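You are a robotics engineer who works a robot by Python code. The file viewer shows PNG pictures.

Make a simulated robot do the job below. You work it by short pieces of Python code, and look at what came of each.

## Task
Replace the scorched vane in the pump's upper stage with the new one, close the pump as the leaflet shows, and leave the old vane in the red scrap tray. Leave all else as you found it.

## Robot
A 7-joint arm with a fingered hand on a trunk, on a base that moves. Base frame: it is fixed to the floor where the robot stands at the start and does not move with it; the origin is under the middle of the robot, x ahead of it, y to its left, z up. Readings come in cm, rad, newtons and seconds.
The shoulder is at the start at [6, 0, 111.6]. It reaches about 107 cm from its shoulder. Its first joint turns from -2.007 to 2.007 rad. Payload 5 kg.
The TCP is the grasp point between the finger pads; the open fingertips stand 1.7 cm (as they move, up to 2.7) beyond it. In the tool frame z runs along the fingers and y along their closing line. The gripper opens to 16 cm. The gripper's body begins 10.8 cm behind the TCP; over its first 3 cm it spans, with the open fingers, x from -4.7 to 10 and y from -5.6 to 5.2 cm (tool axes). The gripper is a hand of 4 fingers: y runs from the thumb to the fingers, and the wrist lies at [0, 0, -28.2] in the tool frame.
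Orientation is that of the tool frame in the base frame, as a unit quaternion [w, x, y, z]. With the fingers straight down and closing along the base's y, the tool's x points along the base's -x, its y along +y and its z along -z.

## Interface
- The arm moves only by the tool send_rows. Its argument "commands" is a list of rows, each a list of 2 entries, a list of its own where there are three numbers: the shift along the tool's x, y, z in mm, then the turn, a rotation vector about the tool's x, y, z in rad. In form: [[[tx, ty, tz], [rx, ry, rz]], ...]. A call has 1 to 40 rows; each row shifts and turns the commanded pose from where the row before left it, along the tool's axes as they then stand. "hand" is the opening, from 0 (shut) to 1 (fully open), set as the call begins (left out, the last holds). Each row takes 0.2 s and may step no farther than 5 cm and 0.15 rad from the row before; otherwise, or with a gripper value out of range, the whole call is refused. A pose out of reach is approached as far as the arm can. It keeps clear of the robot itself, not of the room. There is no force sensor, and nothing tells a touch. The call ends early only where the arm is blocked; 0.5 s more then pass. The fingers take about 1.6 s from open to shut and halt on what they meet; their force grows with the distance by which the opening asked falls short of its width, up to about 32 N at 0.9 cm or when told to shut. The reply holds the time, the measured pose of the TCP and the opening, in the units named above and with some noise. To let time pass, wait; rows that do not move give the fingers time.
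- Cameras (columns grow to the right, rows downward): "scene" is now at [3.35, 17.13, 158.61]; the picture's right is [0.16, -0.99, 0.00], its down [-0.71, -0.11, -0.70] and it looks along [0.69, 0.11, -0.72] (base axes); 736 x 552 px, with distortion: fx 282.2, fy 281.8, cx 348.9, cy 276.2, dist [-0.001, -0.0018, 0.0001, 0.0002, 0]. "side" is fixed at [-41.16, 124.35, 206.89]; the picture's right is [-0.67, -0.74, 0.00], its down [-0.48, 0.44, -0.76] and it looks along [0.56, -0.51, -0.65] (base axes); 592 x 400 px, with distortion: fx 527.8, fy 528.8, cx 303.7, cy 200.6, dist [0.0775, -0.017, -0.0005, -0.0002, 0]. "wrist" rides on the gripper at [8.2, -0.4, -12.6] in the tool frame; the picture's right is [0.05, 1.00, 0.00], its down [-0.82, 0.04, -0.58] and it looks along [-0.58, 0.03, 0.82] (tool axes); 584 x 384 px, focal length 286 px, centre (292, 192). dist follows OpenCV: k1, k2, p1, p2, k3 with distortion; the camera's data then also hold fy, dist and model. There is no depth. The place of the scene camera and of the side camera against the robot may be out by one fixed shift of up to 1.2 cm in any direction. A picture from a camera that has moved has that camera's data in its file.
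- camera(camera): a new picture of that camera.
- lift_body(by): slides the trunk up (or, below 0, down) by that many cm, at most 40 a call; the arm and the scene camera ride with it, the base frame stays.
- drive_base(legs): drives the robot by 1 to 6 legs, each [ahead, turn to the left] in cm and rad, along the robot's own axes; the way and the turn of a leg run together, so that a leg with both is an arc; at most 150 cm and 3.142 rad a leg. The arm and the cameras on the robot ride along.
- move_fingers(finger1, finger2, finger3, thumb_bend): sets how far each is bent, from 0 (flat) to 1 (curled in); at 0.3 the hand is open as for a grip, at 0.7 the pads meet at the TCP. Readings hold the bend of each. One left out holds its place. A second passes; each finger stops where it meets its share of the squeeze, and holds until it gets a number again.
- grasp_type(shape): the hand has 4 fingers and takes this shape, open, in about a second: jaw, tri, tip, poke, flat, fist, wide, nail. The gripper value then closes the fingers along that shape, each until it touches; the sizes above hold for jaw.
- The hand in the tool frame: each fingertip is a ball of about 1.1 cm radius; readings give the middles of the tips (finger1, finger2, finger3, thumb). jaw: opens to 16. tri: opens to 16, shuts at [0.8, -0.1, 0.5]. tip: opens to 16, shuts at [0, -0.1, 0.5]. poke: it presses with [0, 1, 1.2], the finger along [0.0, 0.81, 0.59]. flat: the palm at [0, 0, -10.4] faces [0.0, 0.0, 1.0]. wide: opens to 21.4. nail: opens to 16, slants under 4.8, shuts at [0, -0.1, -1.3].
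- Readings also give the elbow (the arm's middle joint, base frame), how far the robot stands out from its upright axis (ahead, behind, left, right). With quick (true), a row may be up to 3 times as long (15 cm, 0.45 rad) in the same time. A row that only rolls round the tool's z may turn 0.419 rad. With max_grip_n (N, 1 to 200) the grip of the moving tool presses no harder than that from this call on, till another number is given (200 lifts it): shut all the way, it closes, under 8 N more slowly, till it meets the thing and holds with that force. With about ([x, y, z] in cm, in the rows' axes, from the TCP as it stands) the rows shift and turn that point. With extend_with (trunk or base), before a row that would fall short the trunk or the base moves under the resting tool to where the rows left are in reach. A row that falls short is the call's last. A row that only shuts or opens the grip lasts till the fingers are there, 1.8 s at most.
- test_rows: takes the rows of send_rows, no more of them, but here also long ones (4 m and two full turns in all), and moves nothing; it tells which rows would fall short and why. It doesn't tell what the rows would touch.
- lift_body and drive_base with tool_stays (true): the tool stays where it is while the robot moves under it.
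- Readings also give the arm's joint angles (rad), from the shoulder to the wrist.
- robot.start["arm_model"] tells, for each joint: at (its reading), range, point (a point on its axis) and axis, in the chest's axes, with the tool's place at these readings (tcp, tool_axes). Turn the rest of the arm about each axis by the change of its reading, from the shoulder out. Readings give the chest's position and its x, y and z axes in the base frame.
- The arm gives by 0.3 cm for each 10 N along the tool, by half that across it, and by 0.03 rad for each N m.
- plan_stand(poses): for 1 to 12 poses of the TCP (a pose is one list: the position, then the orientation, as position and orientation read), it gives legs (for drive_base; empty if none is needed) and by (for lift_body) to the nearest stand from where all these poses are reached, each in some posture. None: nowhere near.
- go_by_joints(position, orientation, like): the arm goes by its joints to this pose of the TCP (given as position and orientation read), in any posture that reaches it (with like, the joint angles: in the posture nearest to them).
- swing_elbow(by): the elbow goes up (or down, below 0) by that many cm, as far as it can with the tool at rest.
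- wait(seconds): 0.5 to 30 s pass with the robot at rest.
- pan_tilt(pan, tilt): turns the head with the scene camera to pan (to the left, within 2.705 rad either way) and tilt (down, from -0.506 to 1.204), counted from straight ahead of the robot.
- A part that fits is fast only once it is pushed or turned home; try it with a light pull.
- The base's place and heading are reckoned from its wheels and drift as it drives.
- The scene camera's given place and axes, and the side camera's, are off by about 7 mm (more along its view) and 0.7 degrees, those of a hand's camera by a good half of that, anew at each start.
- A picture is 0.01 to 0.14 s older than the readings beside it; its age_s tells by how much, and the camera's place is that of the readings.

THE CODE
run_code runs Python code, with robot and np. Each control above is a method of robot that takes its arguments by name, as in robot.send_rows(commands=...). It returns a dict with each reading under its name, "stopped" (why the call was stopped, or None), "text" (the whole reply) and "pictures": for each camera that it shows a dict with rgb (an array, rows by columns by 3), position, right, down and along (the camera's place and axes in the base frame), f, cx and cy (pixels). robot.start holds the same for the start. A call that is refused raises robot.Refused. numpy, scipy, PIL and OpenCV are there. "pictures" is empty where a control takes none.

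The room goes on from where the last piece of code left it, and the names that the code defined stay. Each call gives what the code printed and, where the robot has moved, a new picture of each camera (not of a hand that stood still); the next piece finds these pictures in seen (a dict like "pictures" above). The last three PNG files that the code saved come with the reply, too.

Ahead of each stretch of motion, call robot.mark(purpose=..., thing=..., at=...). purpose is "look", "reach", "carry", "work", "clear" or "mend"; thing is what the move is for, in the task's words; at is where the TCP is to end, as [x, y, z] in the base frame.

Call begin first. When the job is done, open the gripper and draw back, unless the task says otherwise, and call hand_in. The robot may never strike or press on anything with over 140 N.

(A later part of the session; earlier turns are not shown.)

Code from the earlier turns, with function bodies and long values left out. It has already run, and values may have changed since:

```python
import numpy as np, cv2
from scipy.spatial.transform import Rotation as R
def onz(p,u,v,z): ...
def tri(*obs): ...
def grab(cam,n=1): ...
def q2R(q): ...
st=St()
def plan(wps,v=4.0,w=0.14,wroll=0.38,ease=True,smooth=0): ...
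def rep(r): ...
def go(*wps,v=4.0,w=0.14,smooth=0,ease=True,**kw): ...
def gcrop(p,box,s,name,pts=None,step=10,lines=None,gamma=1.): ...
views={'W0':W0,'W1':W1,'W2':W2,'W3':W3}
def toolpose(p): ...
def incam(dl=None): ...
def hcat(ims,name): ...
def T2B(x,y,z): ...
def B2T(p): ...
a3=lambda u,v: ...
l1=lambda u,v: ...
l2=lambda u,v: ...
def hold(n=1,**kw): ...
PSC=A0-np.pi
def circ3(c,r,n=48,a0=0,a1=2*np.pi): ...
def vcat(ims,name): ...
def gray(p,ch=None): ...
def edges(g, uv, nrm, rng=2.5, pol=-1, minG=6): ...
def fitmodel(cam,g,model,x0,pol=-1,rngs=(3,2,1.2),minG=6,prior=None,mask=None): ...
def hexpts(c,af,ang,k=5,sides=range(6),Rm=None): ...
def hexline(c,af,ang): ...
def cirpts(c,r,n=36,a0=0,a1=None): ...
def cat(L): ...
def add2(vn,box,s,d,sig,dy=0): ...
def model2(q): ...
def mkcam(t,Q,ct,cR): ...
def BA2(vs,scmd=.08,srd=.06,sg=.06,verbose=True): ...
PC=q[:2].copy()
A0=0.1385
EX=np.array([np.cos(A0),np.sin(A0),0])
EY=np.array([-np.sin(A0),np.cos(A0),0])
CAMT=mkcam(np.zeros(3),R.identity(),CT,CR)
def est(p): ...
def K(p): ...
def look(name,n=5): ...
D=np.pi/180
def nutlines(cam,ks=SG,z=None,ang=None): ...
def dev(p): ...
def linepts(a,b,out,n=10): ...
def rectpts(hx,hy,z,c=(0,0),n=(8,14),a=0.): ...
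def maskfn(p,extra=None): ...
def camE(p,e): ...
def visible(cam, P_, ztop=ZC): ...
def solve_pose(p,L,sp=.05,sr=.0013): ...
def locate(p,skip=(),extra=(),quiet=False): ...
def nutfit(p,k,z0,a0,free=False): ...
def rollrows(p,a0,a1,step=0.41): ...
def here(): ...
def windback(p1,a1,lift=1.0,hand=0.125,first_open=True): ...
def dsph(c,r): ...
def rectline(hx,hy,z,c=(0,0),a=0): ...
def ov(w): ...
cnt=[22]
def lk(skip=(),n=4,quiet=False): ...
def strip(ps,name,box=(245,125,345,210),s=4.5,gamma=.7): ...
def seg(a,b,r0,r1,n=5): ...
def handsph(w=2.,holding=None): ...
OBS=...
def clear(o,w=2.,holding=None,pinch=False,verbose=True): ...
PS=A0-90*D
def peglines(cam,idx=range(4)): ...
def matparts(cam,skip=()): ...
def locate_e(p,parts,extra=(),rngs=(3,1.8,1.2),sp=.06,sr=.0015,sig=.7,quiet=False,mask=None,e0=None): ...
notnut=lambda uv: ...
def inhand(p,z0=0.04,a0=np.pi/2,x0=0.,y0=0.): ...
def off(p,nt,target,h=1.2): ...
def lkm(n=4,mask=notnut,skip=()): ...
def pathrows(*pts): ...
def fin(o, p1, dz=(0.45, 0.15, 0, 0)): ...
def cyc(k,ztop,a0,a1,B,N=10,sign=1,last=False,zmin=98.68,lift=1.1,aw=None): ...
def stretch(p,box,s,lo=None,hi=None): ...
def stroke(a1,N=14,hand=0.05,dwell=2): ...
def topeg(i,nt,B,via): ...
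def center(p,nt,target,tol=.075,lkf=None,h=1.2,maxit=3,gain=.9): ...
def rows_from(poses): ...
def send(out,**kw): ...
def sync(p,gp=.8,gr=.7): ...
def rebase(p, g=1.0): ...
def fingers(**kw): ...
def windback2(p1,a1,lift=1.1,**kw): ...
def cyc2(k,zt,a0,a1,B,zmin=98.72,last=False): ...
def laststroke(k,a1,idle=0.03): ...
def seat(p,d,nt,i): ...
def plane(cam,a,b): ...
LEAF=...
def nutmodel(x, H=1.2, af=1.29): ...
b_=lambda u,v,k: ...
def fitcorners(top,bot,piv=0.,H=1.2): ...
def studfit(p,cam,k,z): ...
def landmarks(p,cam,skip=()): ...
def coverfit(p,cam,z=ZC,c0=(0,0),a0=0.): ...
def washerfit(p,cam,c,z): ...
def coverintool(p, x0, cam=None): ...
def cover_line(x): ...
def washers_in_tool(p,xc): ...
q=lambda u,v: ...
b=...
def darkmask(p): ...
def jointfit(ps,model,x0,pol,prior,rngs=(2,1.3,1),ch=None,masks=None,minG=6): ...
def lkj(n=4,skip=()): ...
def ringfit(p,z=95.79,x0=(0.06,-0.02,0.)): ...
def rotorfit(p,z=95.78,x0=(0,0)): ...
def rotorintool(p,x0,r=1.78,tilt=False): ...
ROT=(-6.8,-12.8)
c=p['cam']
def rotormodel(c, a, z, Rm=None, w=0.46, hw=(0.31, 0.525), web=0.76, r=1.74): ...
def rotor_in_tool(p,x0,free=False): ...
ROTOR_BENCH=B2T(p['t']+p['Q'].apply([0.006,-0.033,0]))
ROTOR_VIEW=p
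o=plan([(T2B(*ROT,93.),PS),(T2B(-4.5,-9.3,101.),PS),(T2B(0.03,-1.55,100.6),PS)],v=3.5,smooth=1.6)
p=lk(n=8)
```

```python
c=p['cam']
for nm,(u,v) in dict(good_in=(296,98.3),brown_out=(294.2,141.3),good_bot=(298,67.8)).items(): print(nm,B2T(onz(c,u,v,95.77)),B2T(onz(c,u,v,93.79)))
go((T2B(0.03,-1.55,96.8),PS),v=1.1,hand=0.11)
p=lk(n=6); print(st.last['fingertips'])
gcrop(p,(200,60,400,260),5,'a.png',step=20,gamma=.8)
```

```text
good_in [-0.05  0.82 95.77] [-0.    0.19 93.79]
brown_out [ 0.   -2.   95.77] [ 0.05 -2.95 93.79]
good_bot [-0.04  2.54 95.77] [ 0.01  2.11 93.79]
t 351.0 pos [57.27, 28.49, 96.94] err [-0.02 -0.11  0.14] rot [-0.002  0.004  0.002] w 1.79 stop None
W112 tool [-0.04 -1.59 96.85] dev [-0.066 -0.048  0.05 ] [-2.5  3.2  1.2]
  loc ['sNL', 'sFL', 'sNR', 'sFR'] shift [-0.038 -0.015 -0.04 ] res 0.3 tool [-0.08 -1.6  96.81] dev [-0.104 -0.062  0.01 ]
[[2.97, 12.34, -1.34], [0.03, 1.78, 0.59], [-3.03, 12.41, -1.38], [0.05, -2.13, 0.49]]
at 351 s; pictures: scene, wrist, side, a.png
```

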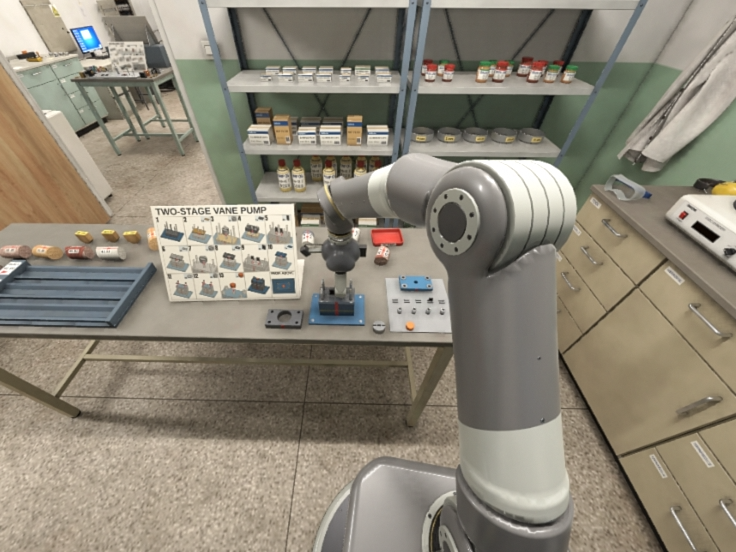

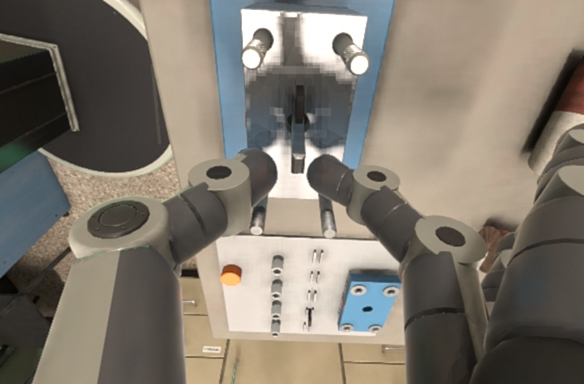

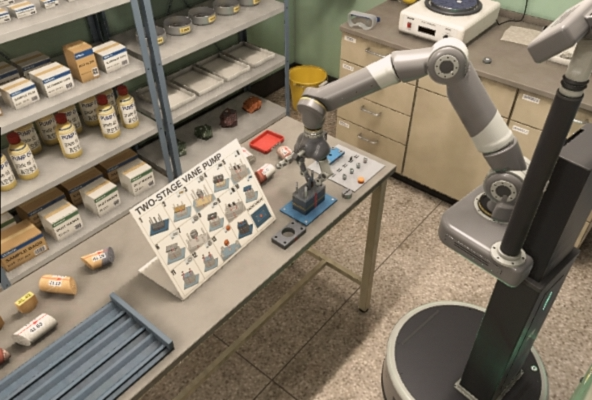

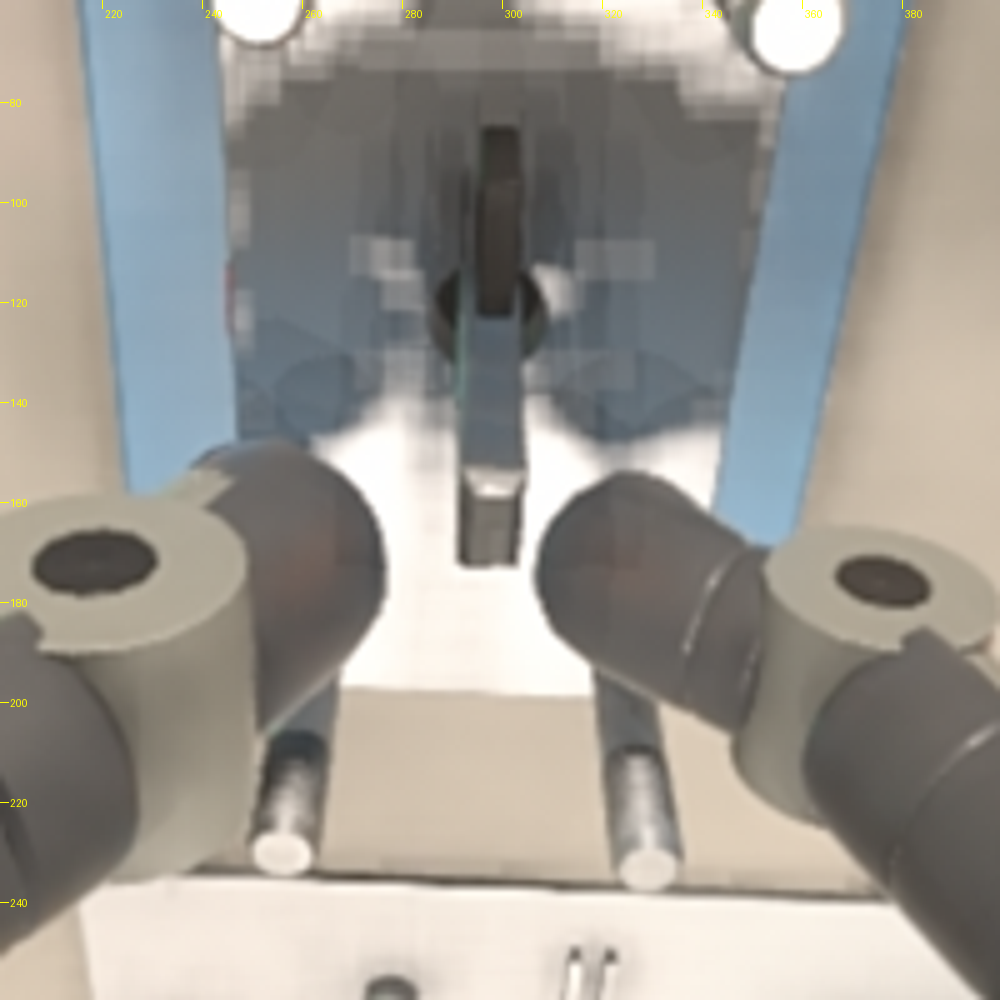

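```python
sync(p,.6)
send(pathrows(*[T2B(0.08,-1.52,z) for z in (96.2,95.85,95.68)]))
p=lk(n=6); print(st.last['fingertips'])
gcrop(p,(200,60,400,260),5,'a.png',step=20,gamma=.8)
```

```text
t 351.9 pos [57.41, 28.52, 95.75] err [ 0.07 -0.12  0.07] rot [-0.002  0.004  0.002] w 1.83 stop None
W113 tool [ 0.09 -1.58 95.72] dev [ 0.02  -0.059  0.037] [-2.5  3.4  0.8]
  loc ['sNL', 'sFL'] shift [0.023 0.03  0.017] res 0.3 tool [ 0.12 -1.55 95.73] dev [ 0.043 -0.029  0.053]
[[3.0, 12.5, -1.52], [-0.01, 1.88, 0.61], [-3.03, 12.42, -1.54], [-0.08, -2.16, 0.41]]
at 352 s; pictures: scene, wrist, side, a.png
```

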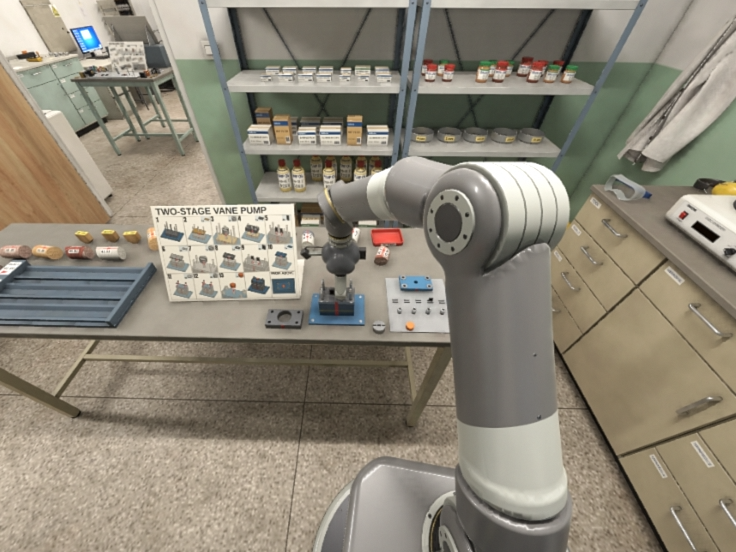

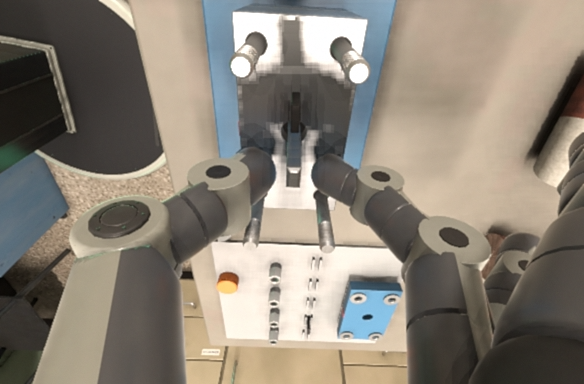

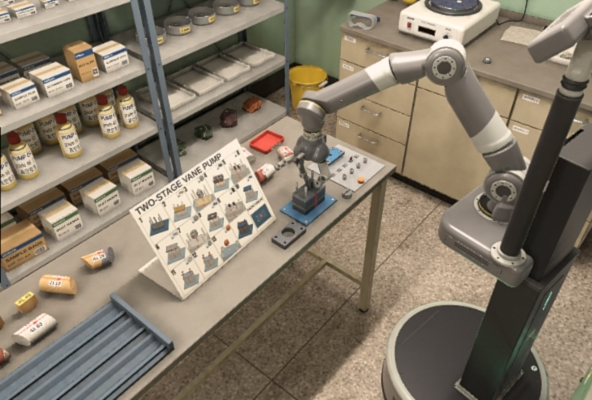

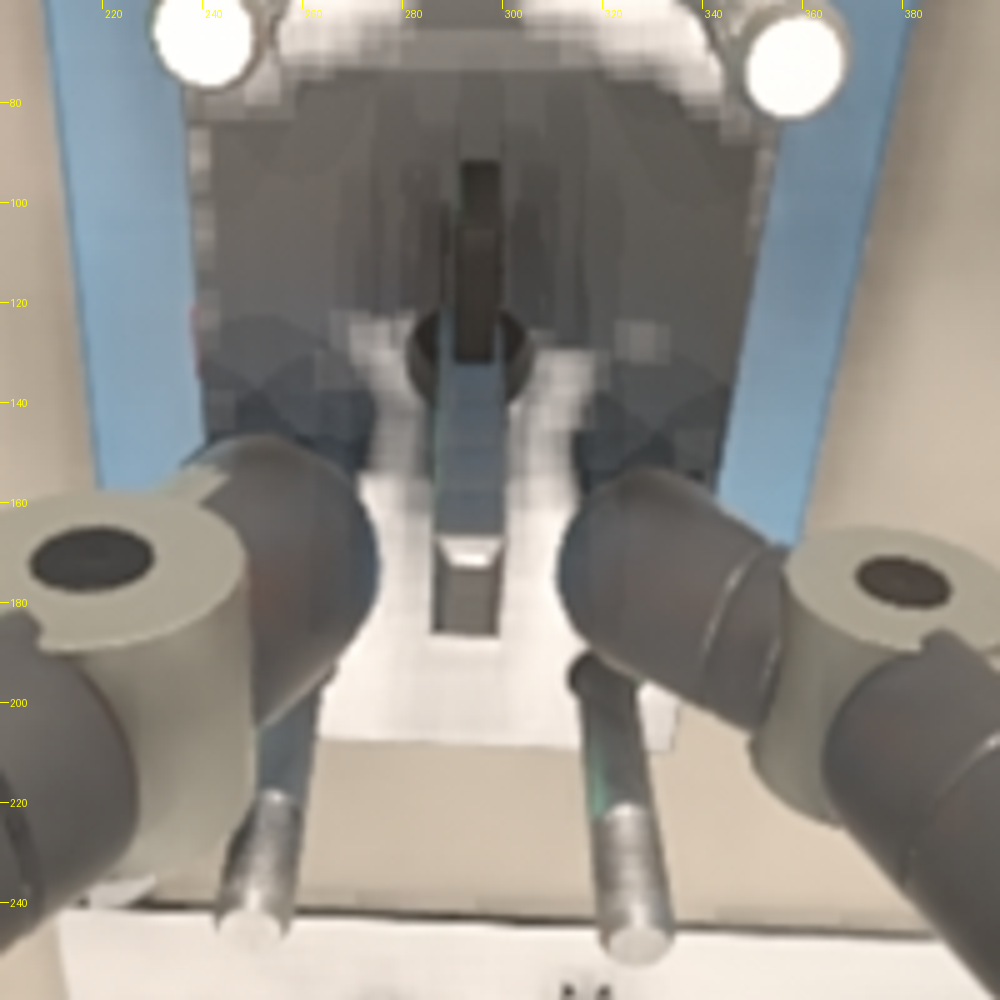

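```python
robot.mark(purpose='carry',thing='scorched vane',at=[95.5,17.7,89.])
hold(1,hand=0.,max_grip_n=5)
print(st.last['fingertips'])
p=lk(n=4); a=gcrop(p,(240,80,350,230),6,None,step=20,gamma=.8)
send(pathrows(T2B(0.08,-1.55,96.1),T2B(0.08,-1.65,96.9),T2B(0.08,-1.8,97.9),T2B(0.08,-1.9,98.8),T2B(0.08,-1.9,99.3)))
p=lk(n=6); print(st.last['fingertips'])
b=gcrop(p,(240,80,350,230),6,None,step=20,gamma=.8); hcat([a,b]).save('a.png')
```

```text
t 353.4 pos [57.39, 28.52, 95.75] err [ 0.05 -0.12  0.07] rot [-0.002  0.004  0.002] w 0.0 stop None
[[3.08, 11.41, -0.67], [0.02, 1.1, 0.67], [-3.05, 11.45, -0.65], [-0.04, -1.2, 0.42]]
W114 tool [ 0.08 -1.58 95.72] dev [ 0.004 -0.062  0.036] [-2.5  3.4  1. ]
  loc ['sNL', 'sFL', 'sNR'] shift [0.017 0.035 0.047] res 0.7 tool [ 0.1  -1.55 95.76] dev [ 0.021 -0.028  0.083]
t 355.0 pos [57.5, 28.25, 99.28] err [ 0.11 -0.01 -0.02] rot [-0.002  0.004  0.002] w 0.0 stop None
W115 tool [ 0.12 -1.92 99.25] dev [ 0.046 -0.012 -0.053] [-2.4  3.6  0.7]
  loc ['sNL', 'sFL'] shift [ 0.098  0.008 -0.007] res 0.4 tool [ 0.22 -1.92 99.24] dev [ 0.143 -0.004 -0.059]
[[2.97, 10.01, 0.12], [0.02, 1.1, 0.67], [-3.03, 10.03, 0.11], [-0.04, -1.2, 0.42]]
Traceback (most recent call last):
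  File "code131", line 7, in <module>
    b=gcrop(p,(240,80,350,230),6,None,step=20,gamma=.8); hcat([a,b]).save('a.png')
                                                         ~~~~^^^^^^^
TypeError: hcat() missing 1 required positional argument: 'name'
at 355 s; pictures: scene, wrist, side
```

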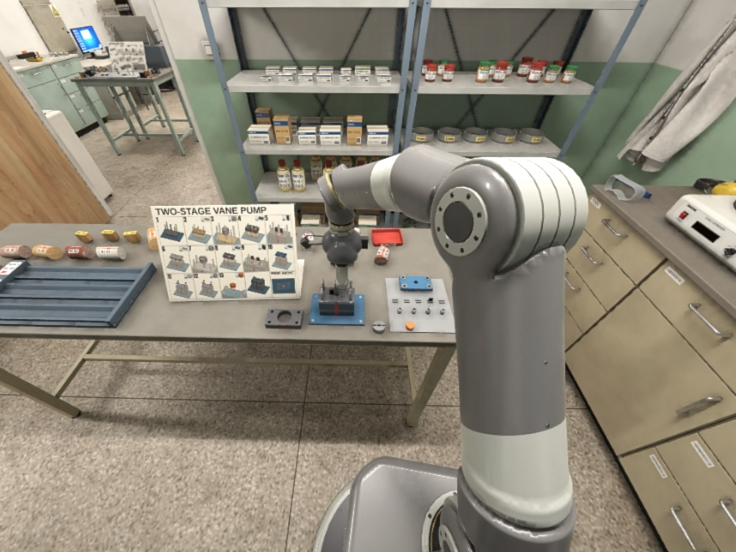

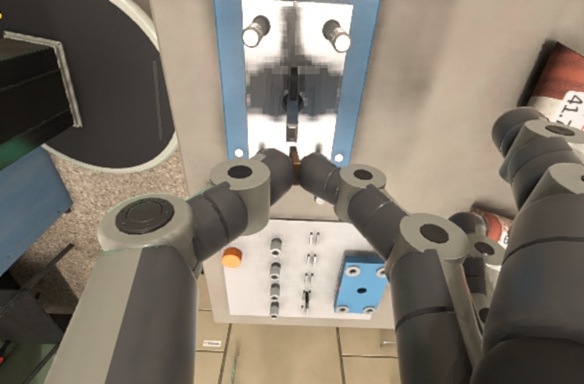

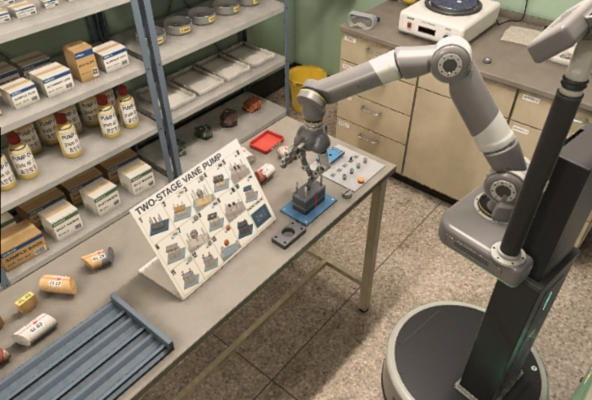

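```python
hcat([a,b],'a.png')
ps=grab('scene',20); views['S_tray']=ps
gcrop(ps,(340,215,430,275),14,'b.png',step=10)
pd=grab('side',20); views['D_tray']=pd
gcrop(pd,(235,115,315,175),14,'c.png',step=10)
```

```text
at 355 s; pictures: a.png, b.png, c.png
```

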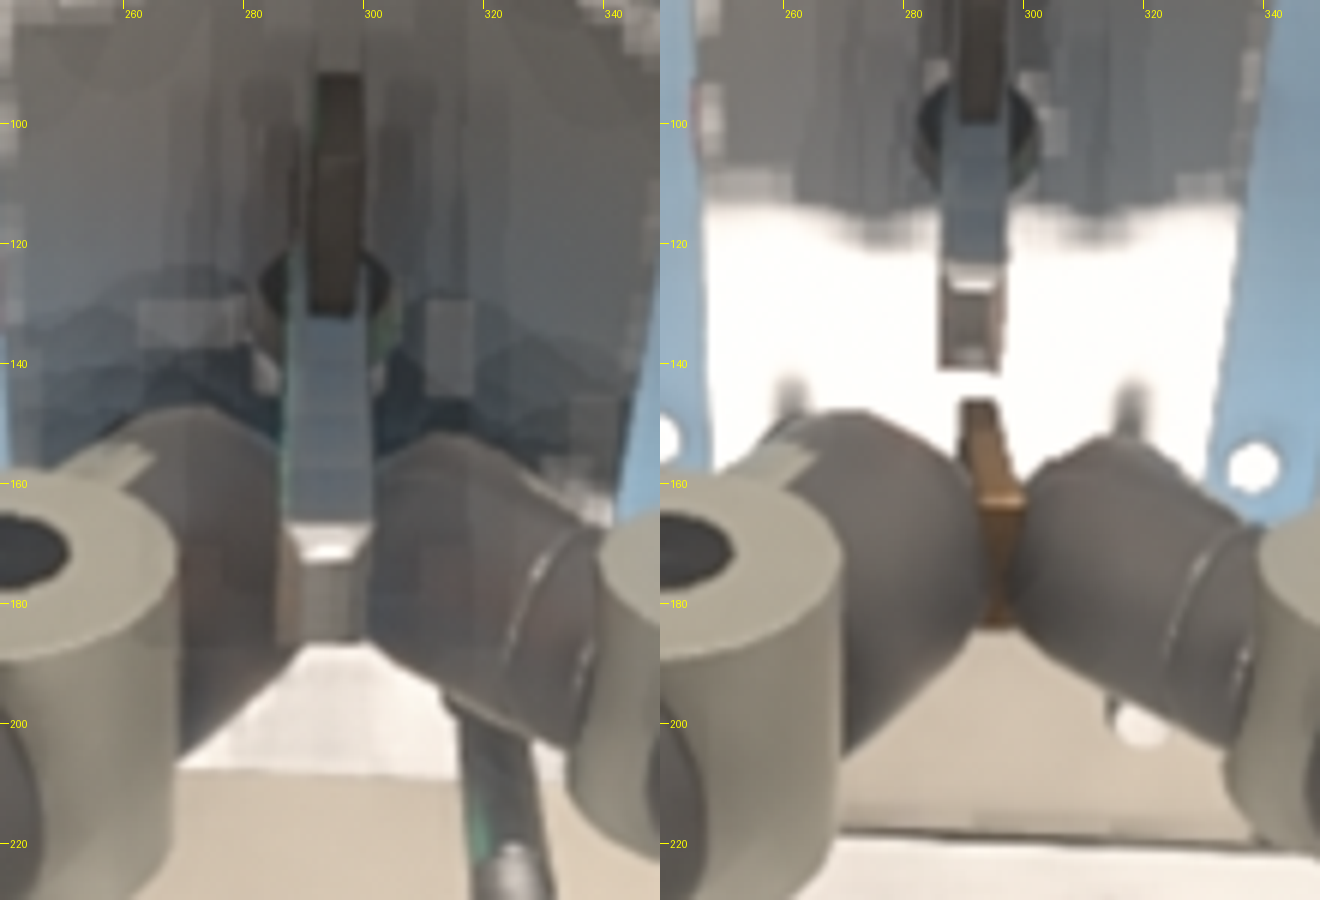

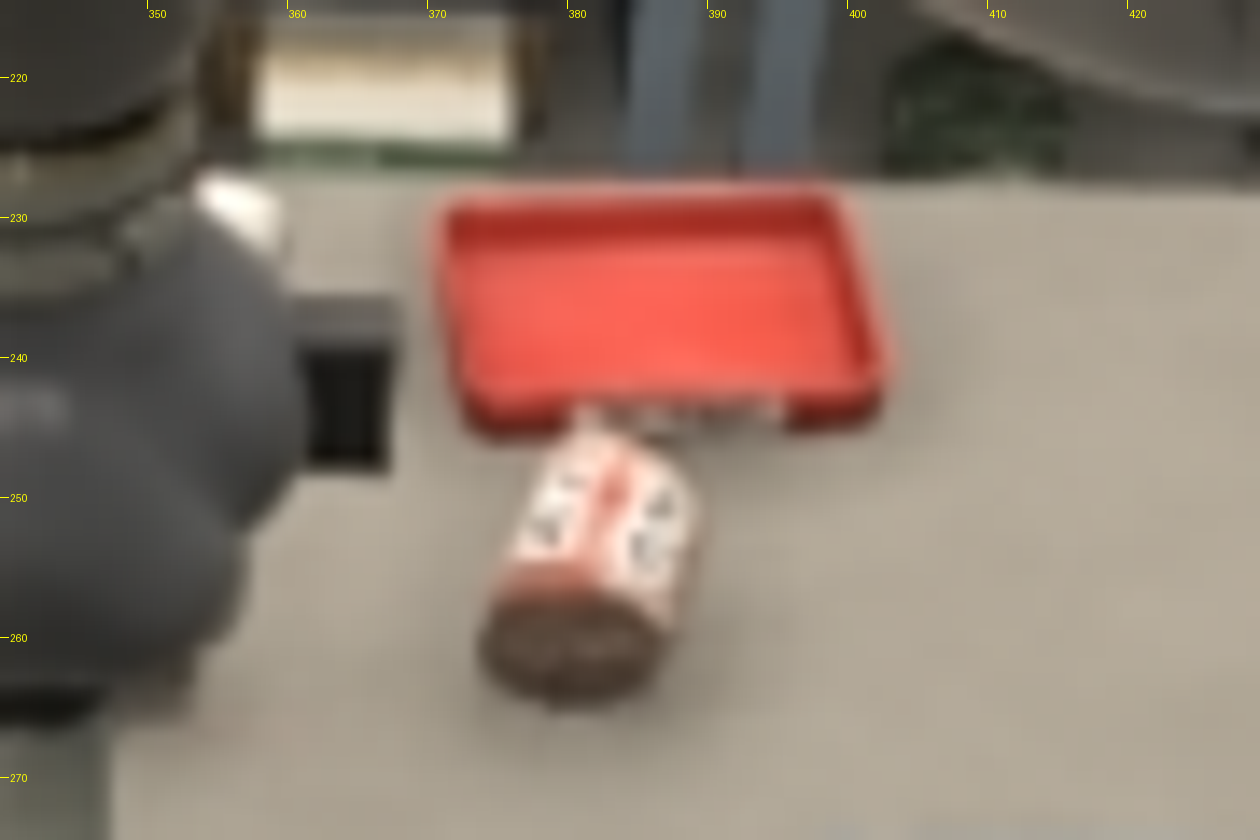

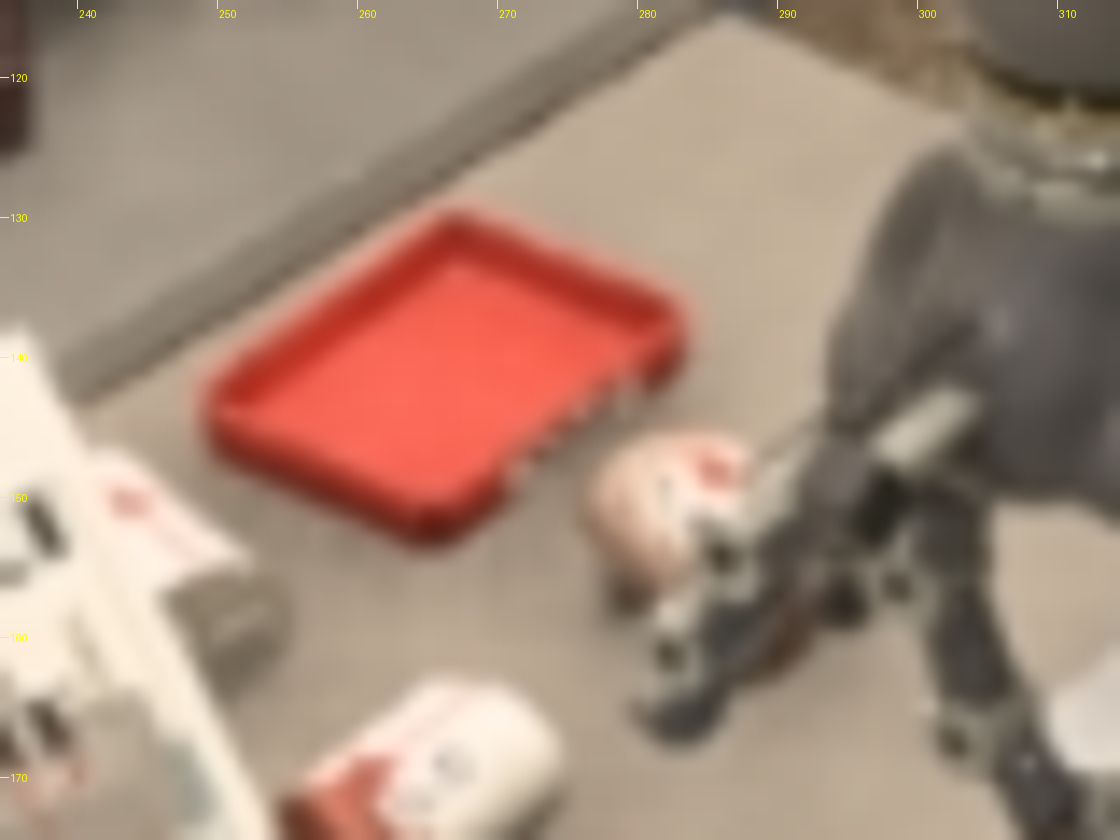

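```python
ROLL=[0.]
def Rdown(psi,pitch=0.,roll=None):
    # fingers down; psi = yaw; pitch>0 tips the fingers away from the camera side; roll>0 raises the fingers' side
    M=np.array([[-1,0,0],[0,1,0],[0,0,-1.]]); r=ROLL[0] if roll is None else roll
    return R.from_euler('z',psi)*R.from_euler('y',-pitch)*R.from_euler('x',r)*R.from_matrix(M)
def est(p):
    tg,Qg=toolpose(p); tr=np.array(p['rd']['position']); Qr=q2R(p['rd']['orientation']); c=p['cmd']; Qc=Rdown(c[1],c[2],c[3] if len(c)>3 else 0.)
    t=.44*tg+.44*tr+.12*c[0]; Q=R.from_rotvec(.45*(Qg*Qc.inv()).as_rotvec()+.4*(Qr*Qc.inv()).as_rotvec())*Qc
    return t,Q
def look(name,n=5):
    p=grab('wrist',n); views[name]=p
    p['rd']={k:v for k,v in st.last.items() if k!='pictures'};p['cmd']=(st.p.copy(),st.psi,st.pitch,ROLL[0])
    t,Q=est(p); print(name,'tool',B2T(t),'dev',(t-st.p).round(3),((Q*st.R.inv()).as_rotvec()*1e3).round(1)); return p
def plan6(wps,v=4.0,w=0.135,smooth=0):
    pts=[np.r_[st.p,st.psi,st.pitch,ROLL[0]]]+[np.r_[np.array(a[0],float),a[1],a[2],a[3]] for a in wps]
    dense=[pts[0]]
    for a,b in zip(pts[:-1],pts[1:]):
        n=max(2,int(max(np.linalg.norm(b[:3]-a[:3])/0.05,np.abs(b[3:]-a[3:]).max()/0.004))); dense+=[a+(b-a)*k/n for k in range(1,n+1)]
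    dense=np.array(dense)
    if smooth>0:
        m=min(int(smooth/0.05),len(dense)-1); ext=np.vstack([2*dense[0]-dense[m:0:-1],dense,2*dense[-1]-dense[-2:-m-2:-1]])
        k=np.hanning(2*m+1);k/=k.sum(); dense=np.stack([np.convolve(ext[:,i],k,'valid') for i in range(6)],1)
    Rs=R.concatenate([Rdown(*a[3:]) for a in dense]); dr=(Rs[:-1].inv()*Rs[1:]).magnitude()
    c=np.maximum(np.linalg.norm(np.diff(dense[:,:3],axis=0),axis=1)/v,dr/w); s=np.r_[0,np.cumsum(c)]; L=s[-1]
    if L>2:
        n=int(np.ceil(L+1.4)); wt=np.ones(n); wt[0]=wt[-1]=.45
        if n>4: wt[1]=wt[-2]=.85
        while L/wt.sum()>1: wt=np.insert(wt,len(wt)//2,1.)
    else: wt=np.ones(max(1,int(np.ceil(L-1e-9))))
    ss=np.cumsum(wt)/wt.sum()*L; out=np.stack([np.interp(ss,s,dense[:,i]) for i in range(6)],1); out[-1]=pts[-1]; return out
def send6(out,**kw):
    for i in range(0,len(out),40):
        o=out[i:i+40]; poses=[(a[:3],Rdown(*a[3:6])) for a in o]
        r=robot.send_rows(commands=rows_from(poses),**kw)
        st.p,st.R=poses[-1][0].copy(),poses[-1][1]; st.psi,st.pitch,ROLL[0]=o[-1][3:6]; st.cp,st.cR=st.p.copy(),st.R; rep(r)
        if r['stopped']: print(r['text']); raise RuntimeError('stopped')
    return r
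def test6(o): r=robot.test_rows(commands=rows_from([(a[:3],Rdown(*a[3:6])) for a in o])); print(len(o),r['text'])
def clear6(o,w=2.,holding=None,pinch=False,skip=()):
    S_,P_=handsph(w,holding)
    if pinch: S_=np.vstack([S_,P_])
    o=np.vstack([np.r_[here()[0],ROLL[0]],o]); oo=np.vstack([o[:-1]+(o[1:]-o[:-1])*s for s in(0,.33,.66)]+[o[-1:]]); res={}
    for a in oo:
        X=a[:3]+Rdown(*a[3:6]).apply(S_[:,:3]); d=X-np.r_[PC,0]; X=np.stack([d@EX,d@EY,d[:,2]],1)
        for k,(lo,hi) in OBS.items(): res[k]=min(res.get(k,99),(np.linalg.norm(np.maximum(0,np.maximum(lo-X,X-hi)),axis=1)-S_[:,3]).min())
        res['leaf']=min(res.get('leaf',99),(np.linalg.norm(X[:,None]-LEAF[None],axis=2).min(1)-S_[:,3]).min())
    print('clear',{k:round(float(v),1) for k,v in res.items() if v<5 and k not in skip})
ps,pd=views['S_tray'],views['D_tray']
for a,b in [((370.5,229),(248.5,143)),((399,227.8),(267,129.5)),((403.5,241.5),(284,137)),((372.5,243.5),(265,151))]:
    x,e=tri((ps,*a),(pd,*b)); print(B2T(x),e,B2T(onz(ps,*a,87.7)))
print('check on known points',[ (k,B2T(onz(views['S_open'],*uv,87.1))) for k,uv in dict(NL=(312,319.5),NR=(360,320.5)).items()])
o=plan6([(T2B(0.5,-2.1,101.8),PS,0,0),(T2B(16,-9,102),PS-45*D,-14*D,4*D),(T2B(33.5,-17,94.5),PSC,-33*D,8*D)],v=4.2,smooth=2.)
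test6(np.vstack([o,np.r_[T2B(35.5,-17.2,88.3),PSC,-33*D,8*D]])); 
```

```text
[ 44.3  -13.12  86.44] [0.68, 0.68] [ 41.45 -12.81  87.7 ]
[ 45.83 -25.52  86.03] [0.62, 0.62] [ 42.5 -24.8  87.7]
[ 37.31 -26.54  85.42] [0.67, 0.67] [ 33.4  -25.62  87.7 ]
[ 35.71 -13.68  85.85] [0.96, 0.96] [ 31.93 -13.25  87.7 ]
check on known points [('NL', array([-4.35,  6.73, 87.1 ])), ('NR', array([-4.47, -8.01, 87.1 ]))]
16 every row is in reach
fingertips at the last pose, as now bent (base frame): [[97.8, 8.6, 91.0], [95.1, 17.0, 87.9], [92.8, 7.9, 87.8], [94.8, 19.3, 87.8]]
at 355 s; pictures: scene, wrist, side
```

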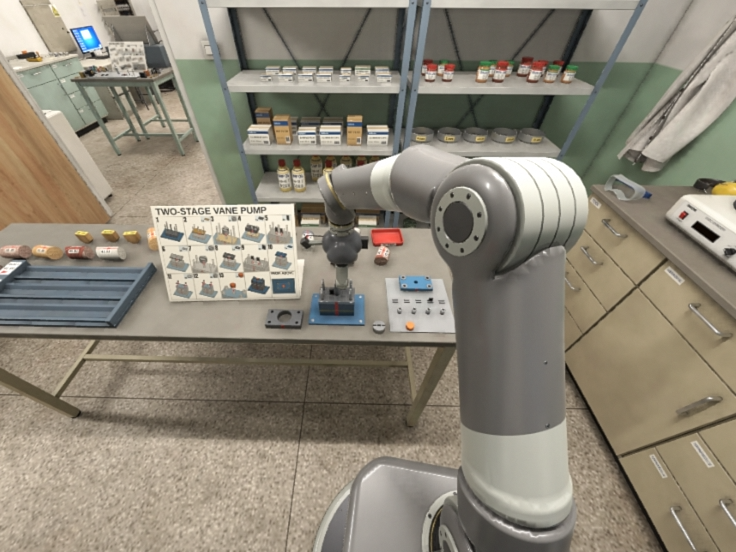

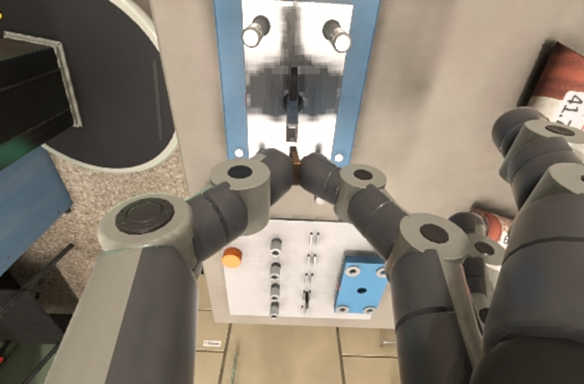

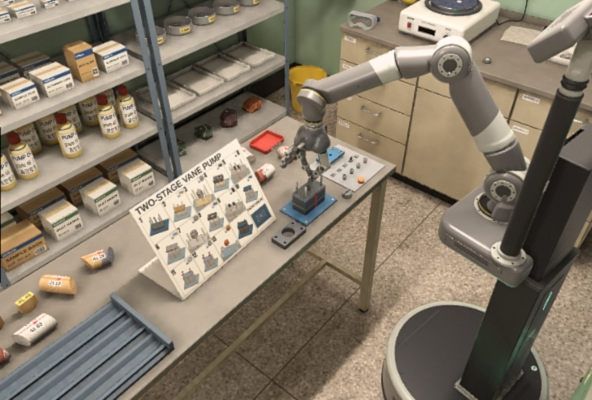

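```python
robot.mark(purpose='carry',thing='scorched vane',at=list(T2B(36.3,-18.3,88.4)))
o=plan6([(T2B(0.4,-2.0,101.9),PS,0,0),(T2B(17,-9.5,102),PS-47*D,-15*D,5*D),(T2B(35.3,-18.1,92.6),PSC,-33*D,10*D)],v=4.2,smooth=2.)
print([tuple(map(float,B2T(a[:3]))) for a in o[:4]])
clear6(np.vstack([o[2:],np.r_[T2B(36.3,-18.3,88.4),PSC,-33*D,10*D]]),.2,True,True)
send6(o)
cnt[0]+=1; p=look('W%d'%cnt[0],4); p['cam']=K(p)
gcrop(p,(0,0,584,384),2,'a.png',step=50)
```

```text
[(0.36, -1.99, 101.12), (2.46, -2.93, 101.91), (4.97, -4.06, 101.93), (7.47, -5.19, 101.94)]
clear {'pump': -0.7, 'table': -0.0, 'core2': 2.2}
t 359.2 pos [94.71, 16.97, 92.29] err [ 0.2  -0.11 -0.31] rot [-0.001  0.003  0.007] w 0.0 stop None
W116 tool [ 35.42 -18.22  92.29] dev [ 0.135 -0.101 -0.31 ] [0.1 1.9 5.7]
at 359 s; pictures: scene, wrist, side, a.png
```

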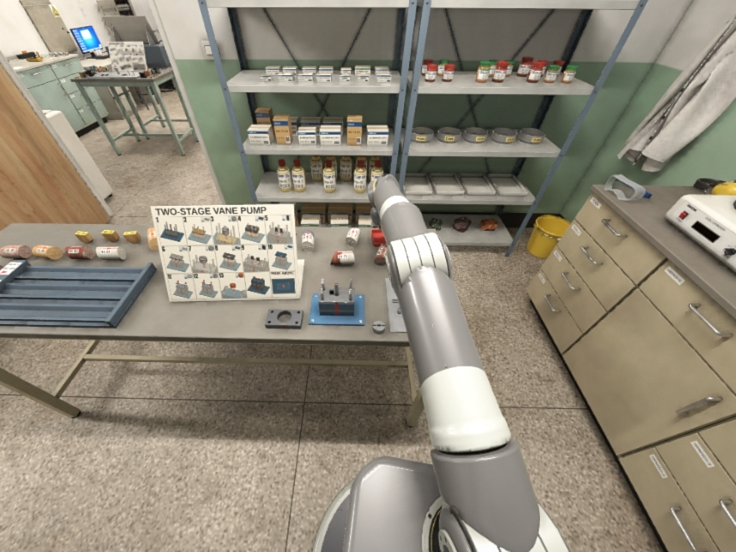

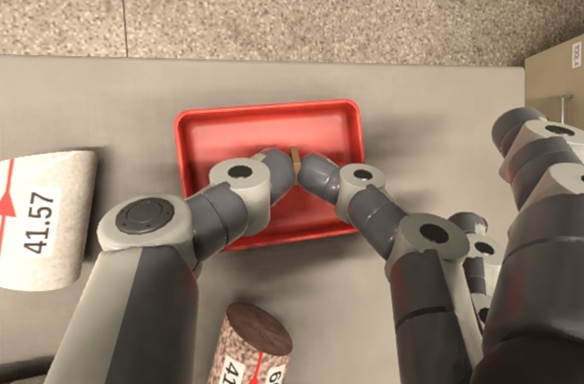

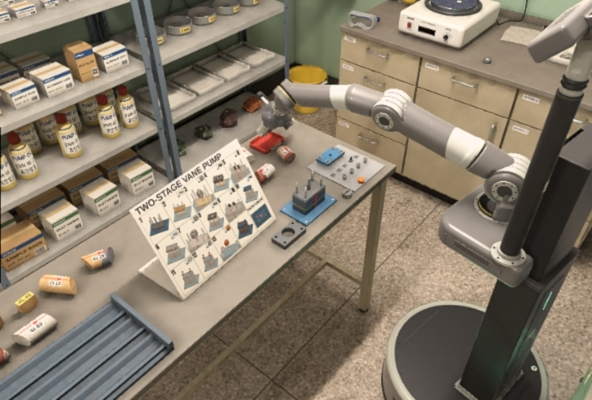

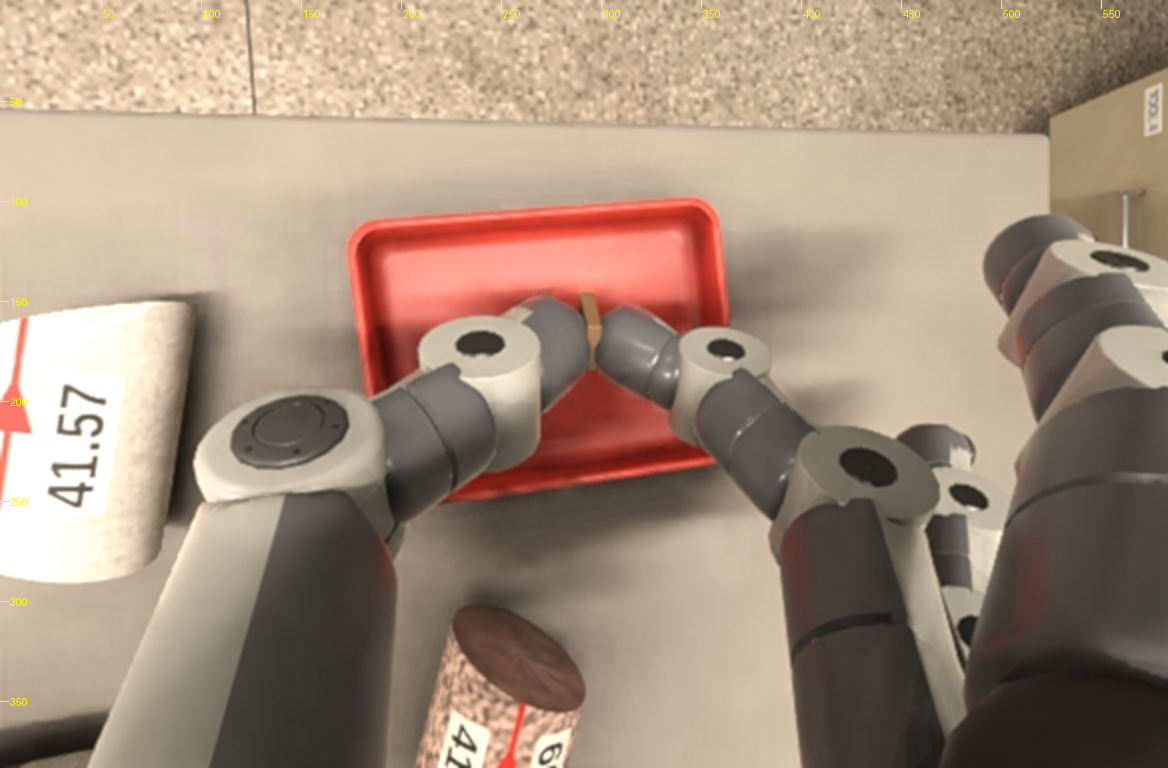

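```python
c=p['cam']
for z in (87.3,87.7,88.1): print(z,[tuple(map(float,B2T(onz(c,u,v,z))[:2])) for u,v in ((173,111.5),(358,98),(366,231),(222,251))])
ps=grab('scene',8); gcrop(ps,(300,260,400,340),10,'b.png',step=20)
```

```text
87.3 [(39.84, -11.57), (40.71, -23.93), (31.26, -24.23), (30.7, -14.07)]
87.7 [(39.75, -11.65), (40.6, -23.76), (31.35, -24.05), (30.8, -14.1)]
88.1 [(39.66, -11.74), (40.49, -23.59), (31.44, -23.87), (30.9, -14.14)]
at 359 s; pictures: b.png
```

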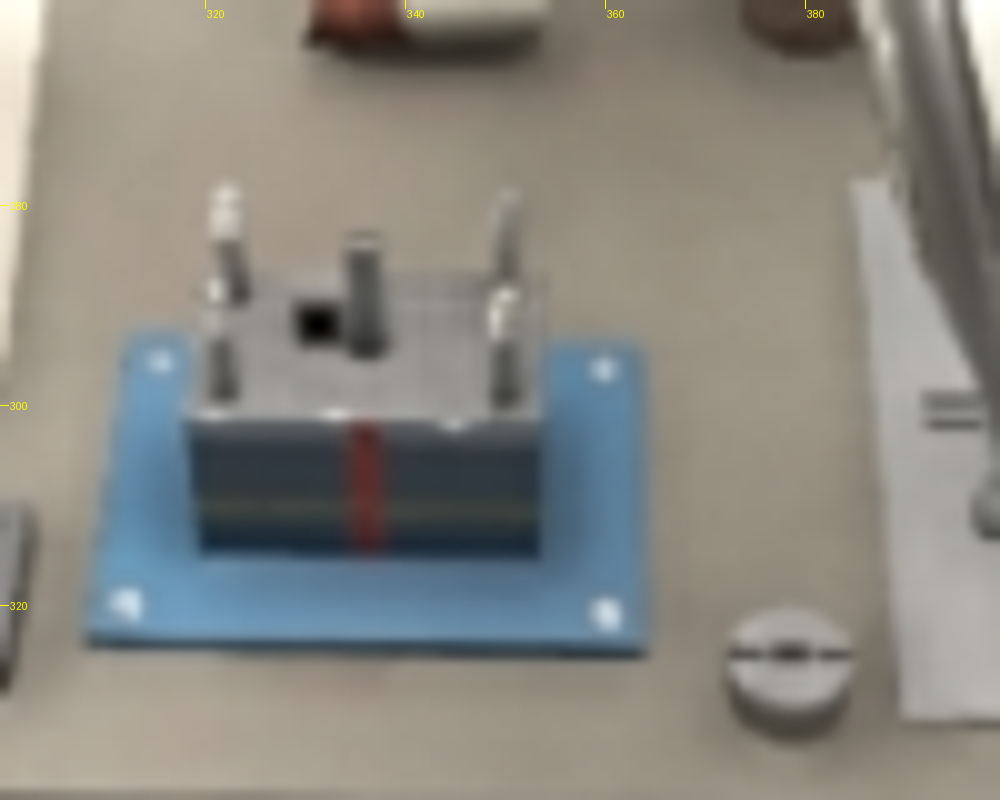

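```python
send6(plan6([(T2B(35.7,-18.1,88.65),PSC,-33*D,10*D)],v=1.6))
robot.mark(purpose='clear',thing='scorched vane',at=list(T2B(33,-17.5,94)))
hold(2,hand=0.14)
cnt[0]+=1; p=look('W%d'%cnt[0],4); p['cam']=K(p)
gcrop(p,(130,50,460,300),4,'a.png',step=50)
```

```text
t 360.8 pos [94.89, 17.21, 88.55] err [-0.01  0.07 -0.1 ] rot [-0.001 -0.002  0.007] w 0.0 stop None
t 362.7 pos [94.91, 17.11, 88.81] err [ 0.01 -0.03  0.16] rot [ 0.001 -0.002  0.008] w 2.46 stop None
W117 tool [ 35.68 -18.11  88.73] dev [-0.015 -0.014  0.083] [ 2.1 -1.2  7.3]
at 363 s; pictures: scene, wrist, side, a.png
```

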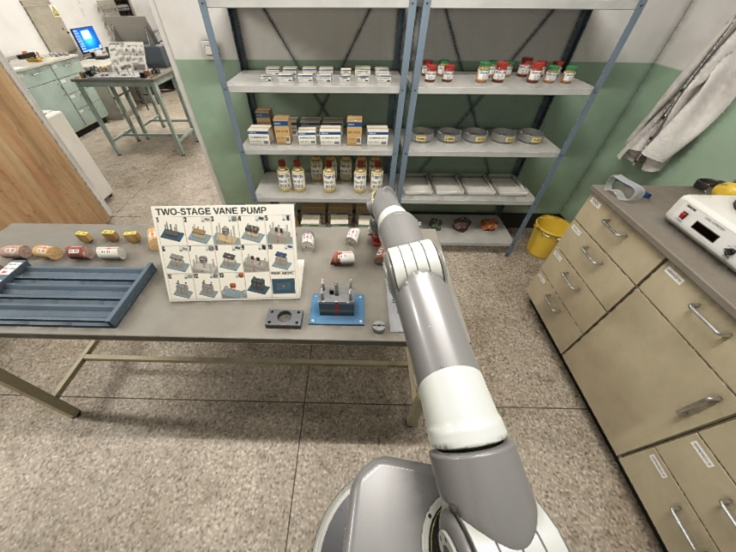

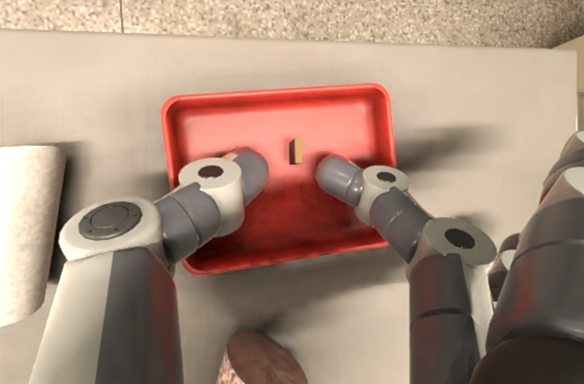

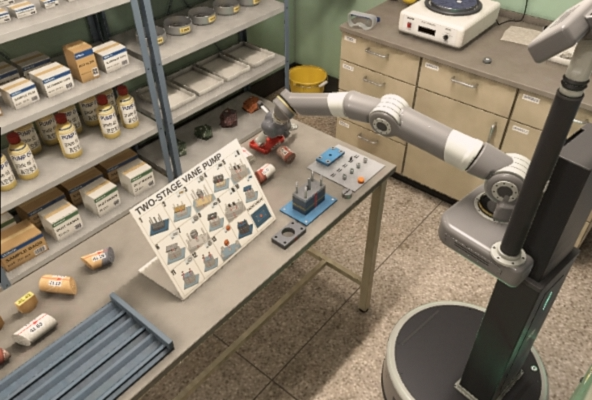

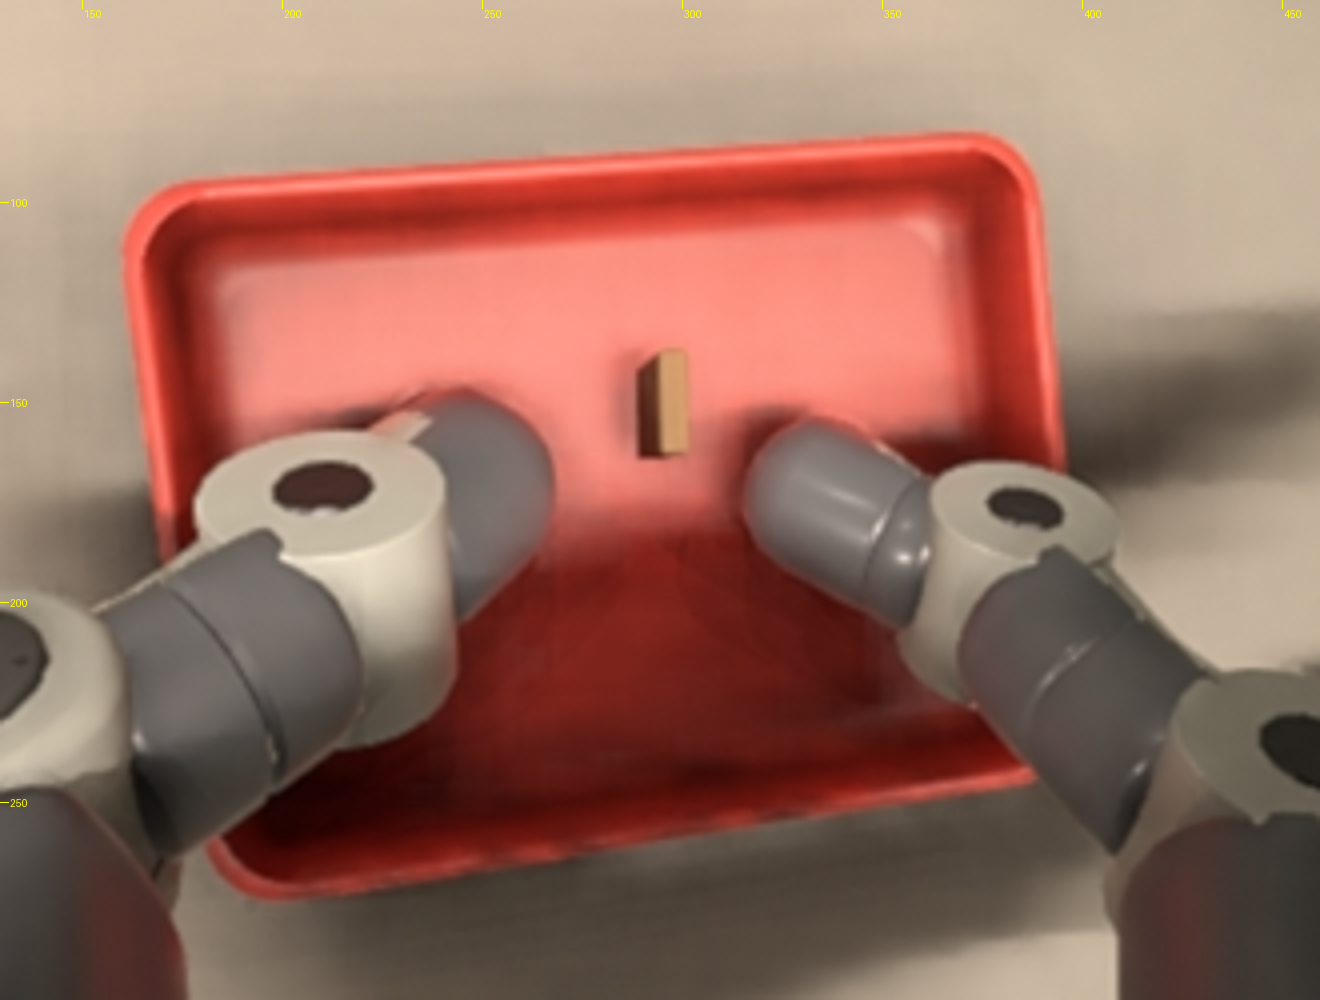

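```python
RB=ROTOR_BENCH
robot.mark(purpose='reach',thing='rotor of the upper stage',at=list(T2B(RB[0]+.05,RB[1],88.0)))
o=plan6([(T2B(34.5,-17.9,94.5),PSC,-33*D,9*D),(T2B(14,-15,100),PS-42*D,-12*D,3*D),(T2B(RB[0]+.05,RB[1],95.),PS,0,0),(T2B(RB[0]+.05,RB[1],89.8),PS,0,0)],v=4.2,smooth=2.)
clear6(o,4.5,False,True); test6(o)
```

```text
clear {'pump': 2.2, 'base': 3.1, 'table': -0.0, 'core2': 2.3}
17 every row is in reach
fingertips at the last pose, as now bent (base frame): [[63.9, 21.4, 91.2], [54.2, 17.0, 89.2], [64.8, 15.5, 91.3], [49.6, 16.3, 89.4]]
at 363 s; pictures: scene, wrist, side
```

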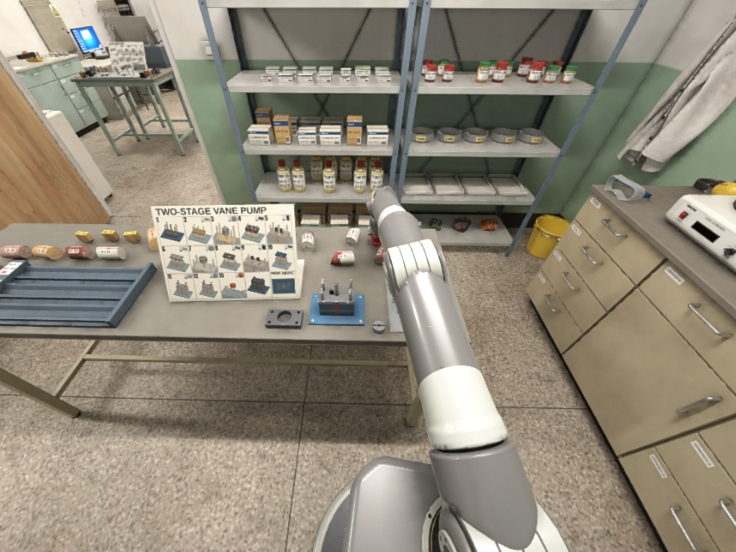

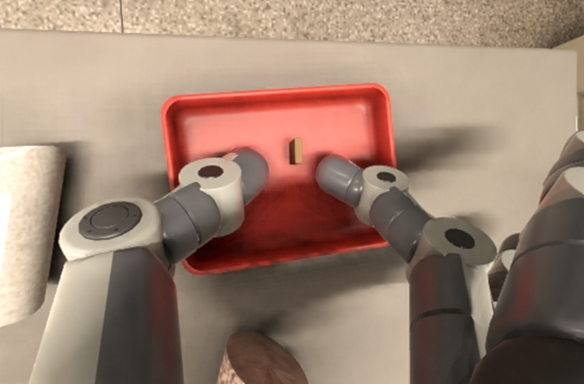

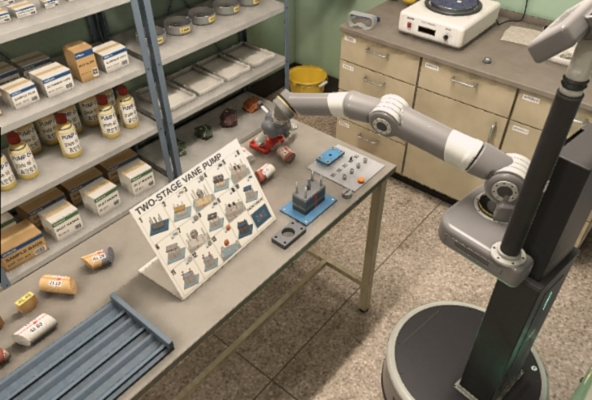

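```python
send6(o,hand=0.28)
p=lkm(); print(st.last['fingertips'],st.last['elbow'])
def rotor_on(p,z,x0):
    def mdl(x):
        a=A0+np.pi/2+x[2]; Rm=R.from_euler('z',a); return tuple(Rm.apply(q)+T2B(x[0],x[1],z) for q in rotormodel(0,0,0,hw=(.322,.518)))
    x,i=fitmodel(p['cam'],gray(p),mdl,list(x0),pol=-1,rngs=(2.5,1.3,1),prior=[.3,.3,.1],minG=3); return x.round(3),i['n'],round(i['rms'],2)
print(rotor_on(ROTOR_VIEW,88.03,(RB[0],RB[1],0)),rotor_on(p,88.03,(RB[0],RB[1],0)))
gcrop(p,(200,80,400,260),5,'a.png',step=20,gamma=.8)
```

```text
t 366.6 pos [52.05, 16.85, 89.75] err [ 0.07  0.23 -0.05] rot [-0.003 -0.     0.004] w 4.5 stop None
W118 tool [ -6.78 -12.51  89.69] dev [ 0.08   0.189 -0.108] [-2.2  0.4  2.8]
  loc_e n 123 / 138 med 0.25 shift [ 0.083  0.037 -0.027] [0.5 0.3 1.5] tool [ -6.69 -12.49  89.66] dev [ 0.162  0.226 -0.135]
[[3.01, 12.21, -1.38], [-0.01, 3.28, 0.62], [-3.03, 12.52, -1.58], [0.03, -3.5, 0.4]] [26.73, 2.5, 144.38]
(array([ -6.927, -12.684,   0.009]), 56, 0.1) (array([ -6.933, -12.671,   0.011]), 56, 0.13)
at 367 s; pictures: scene, wrist, side, a.png
```

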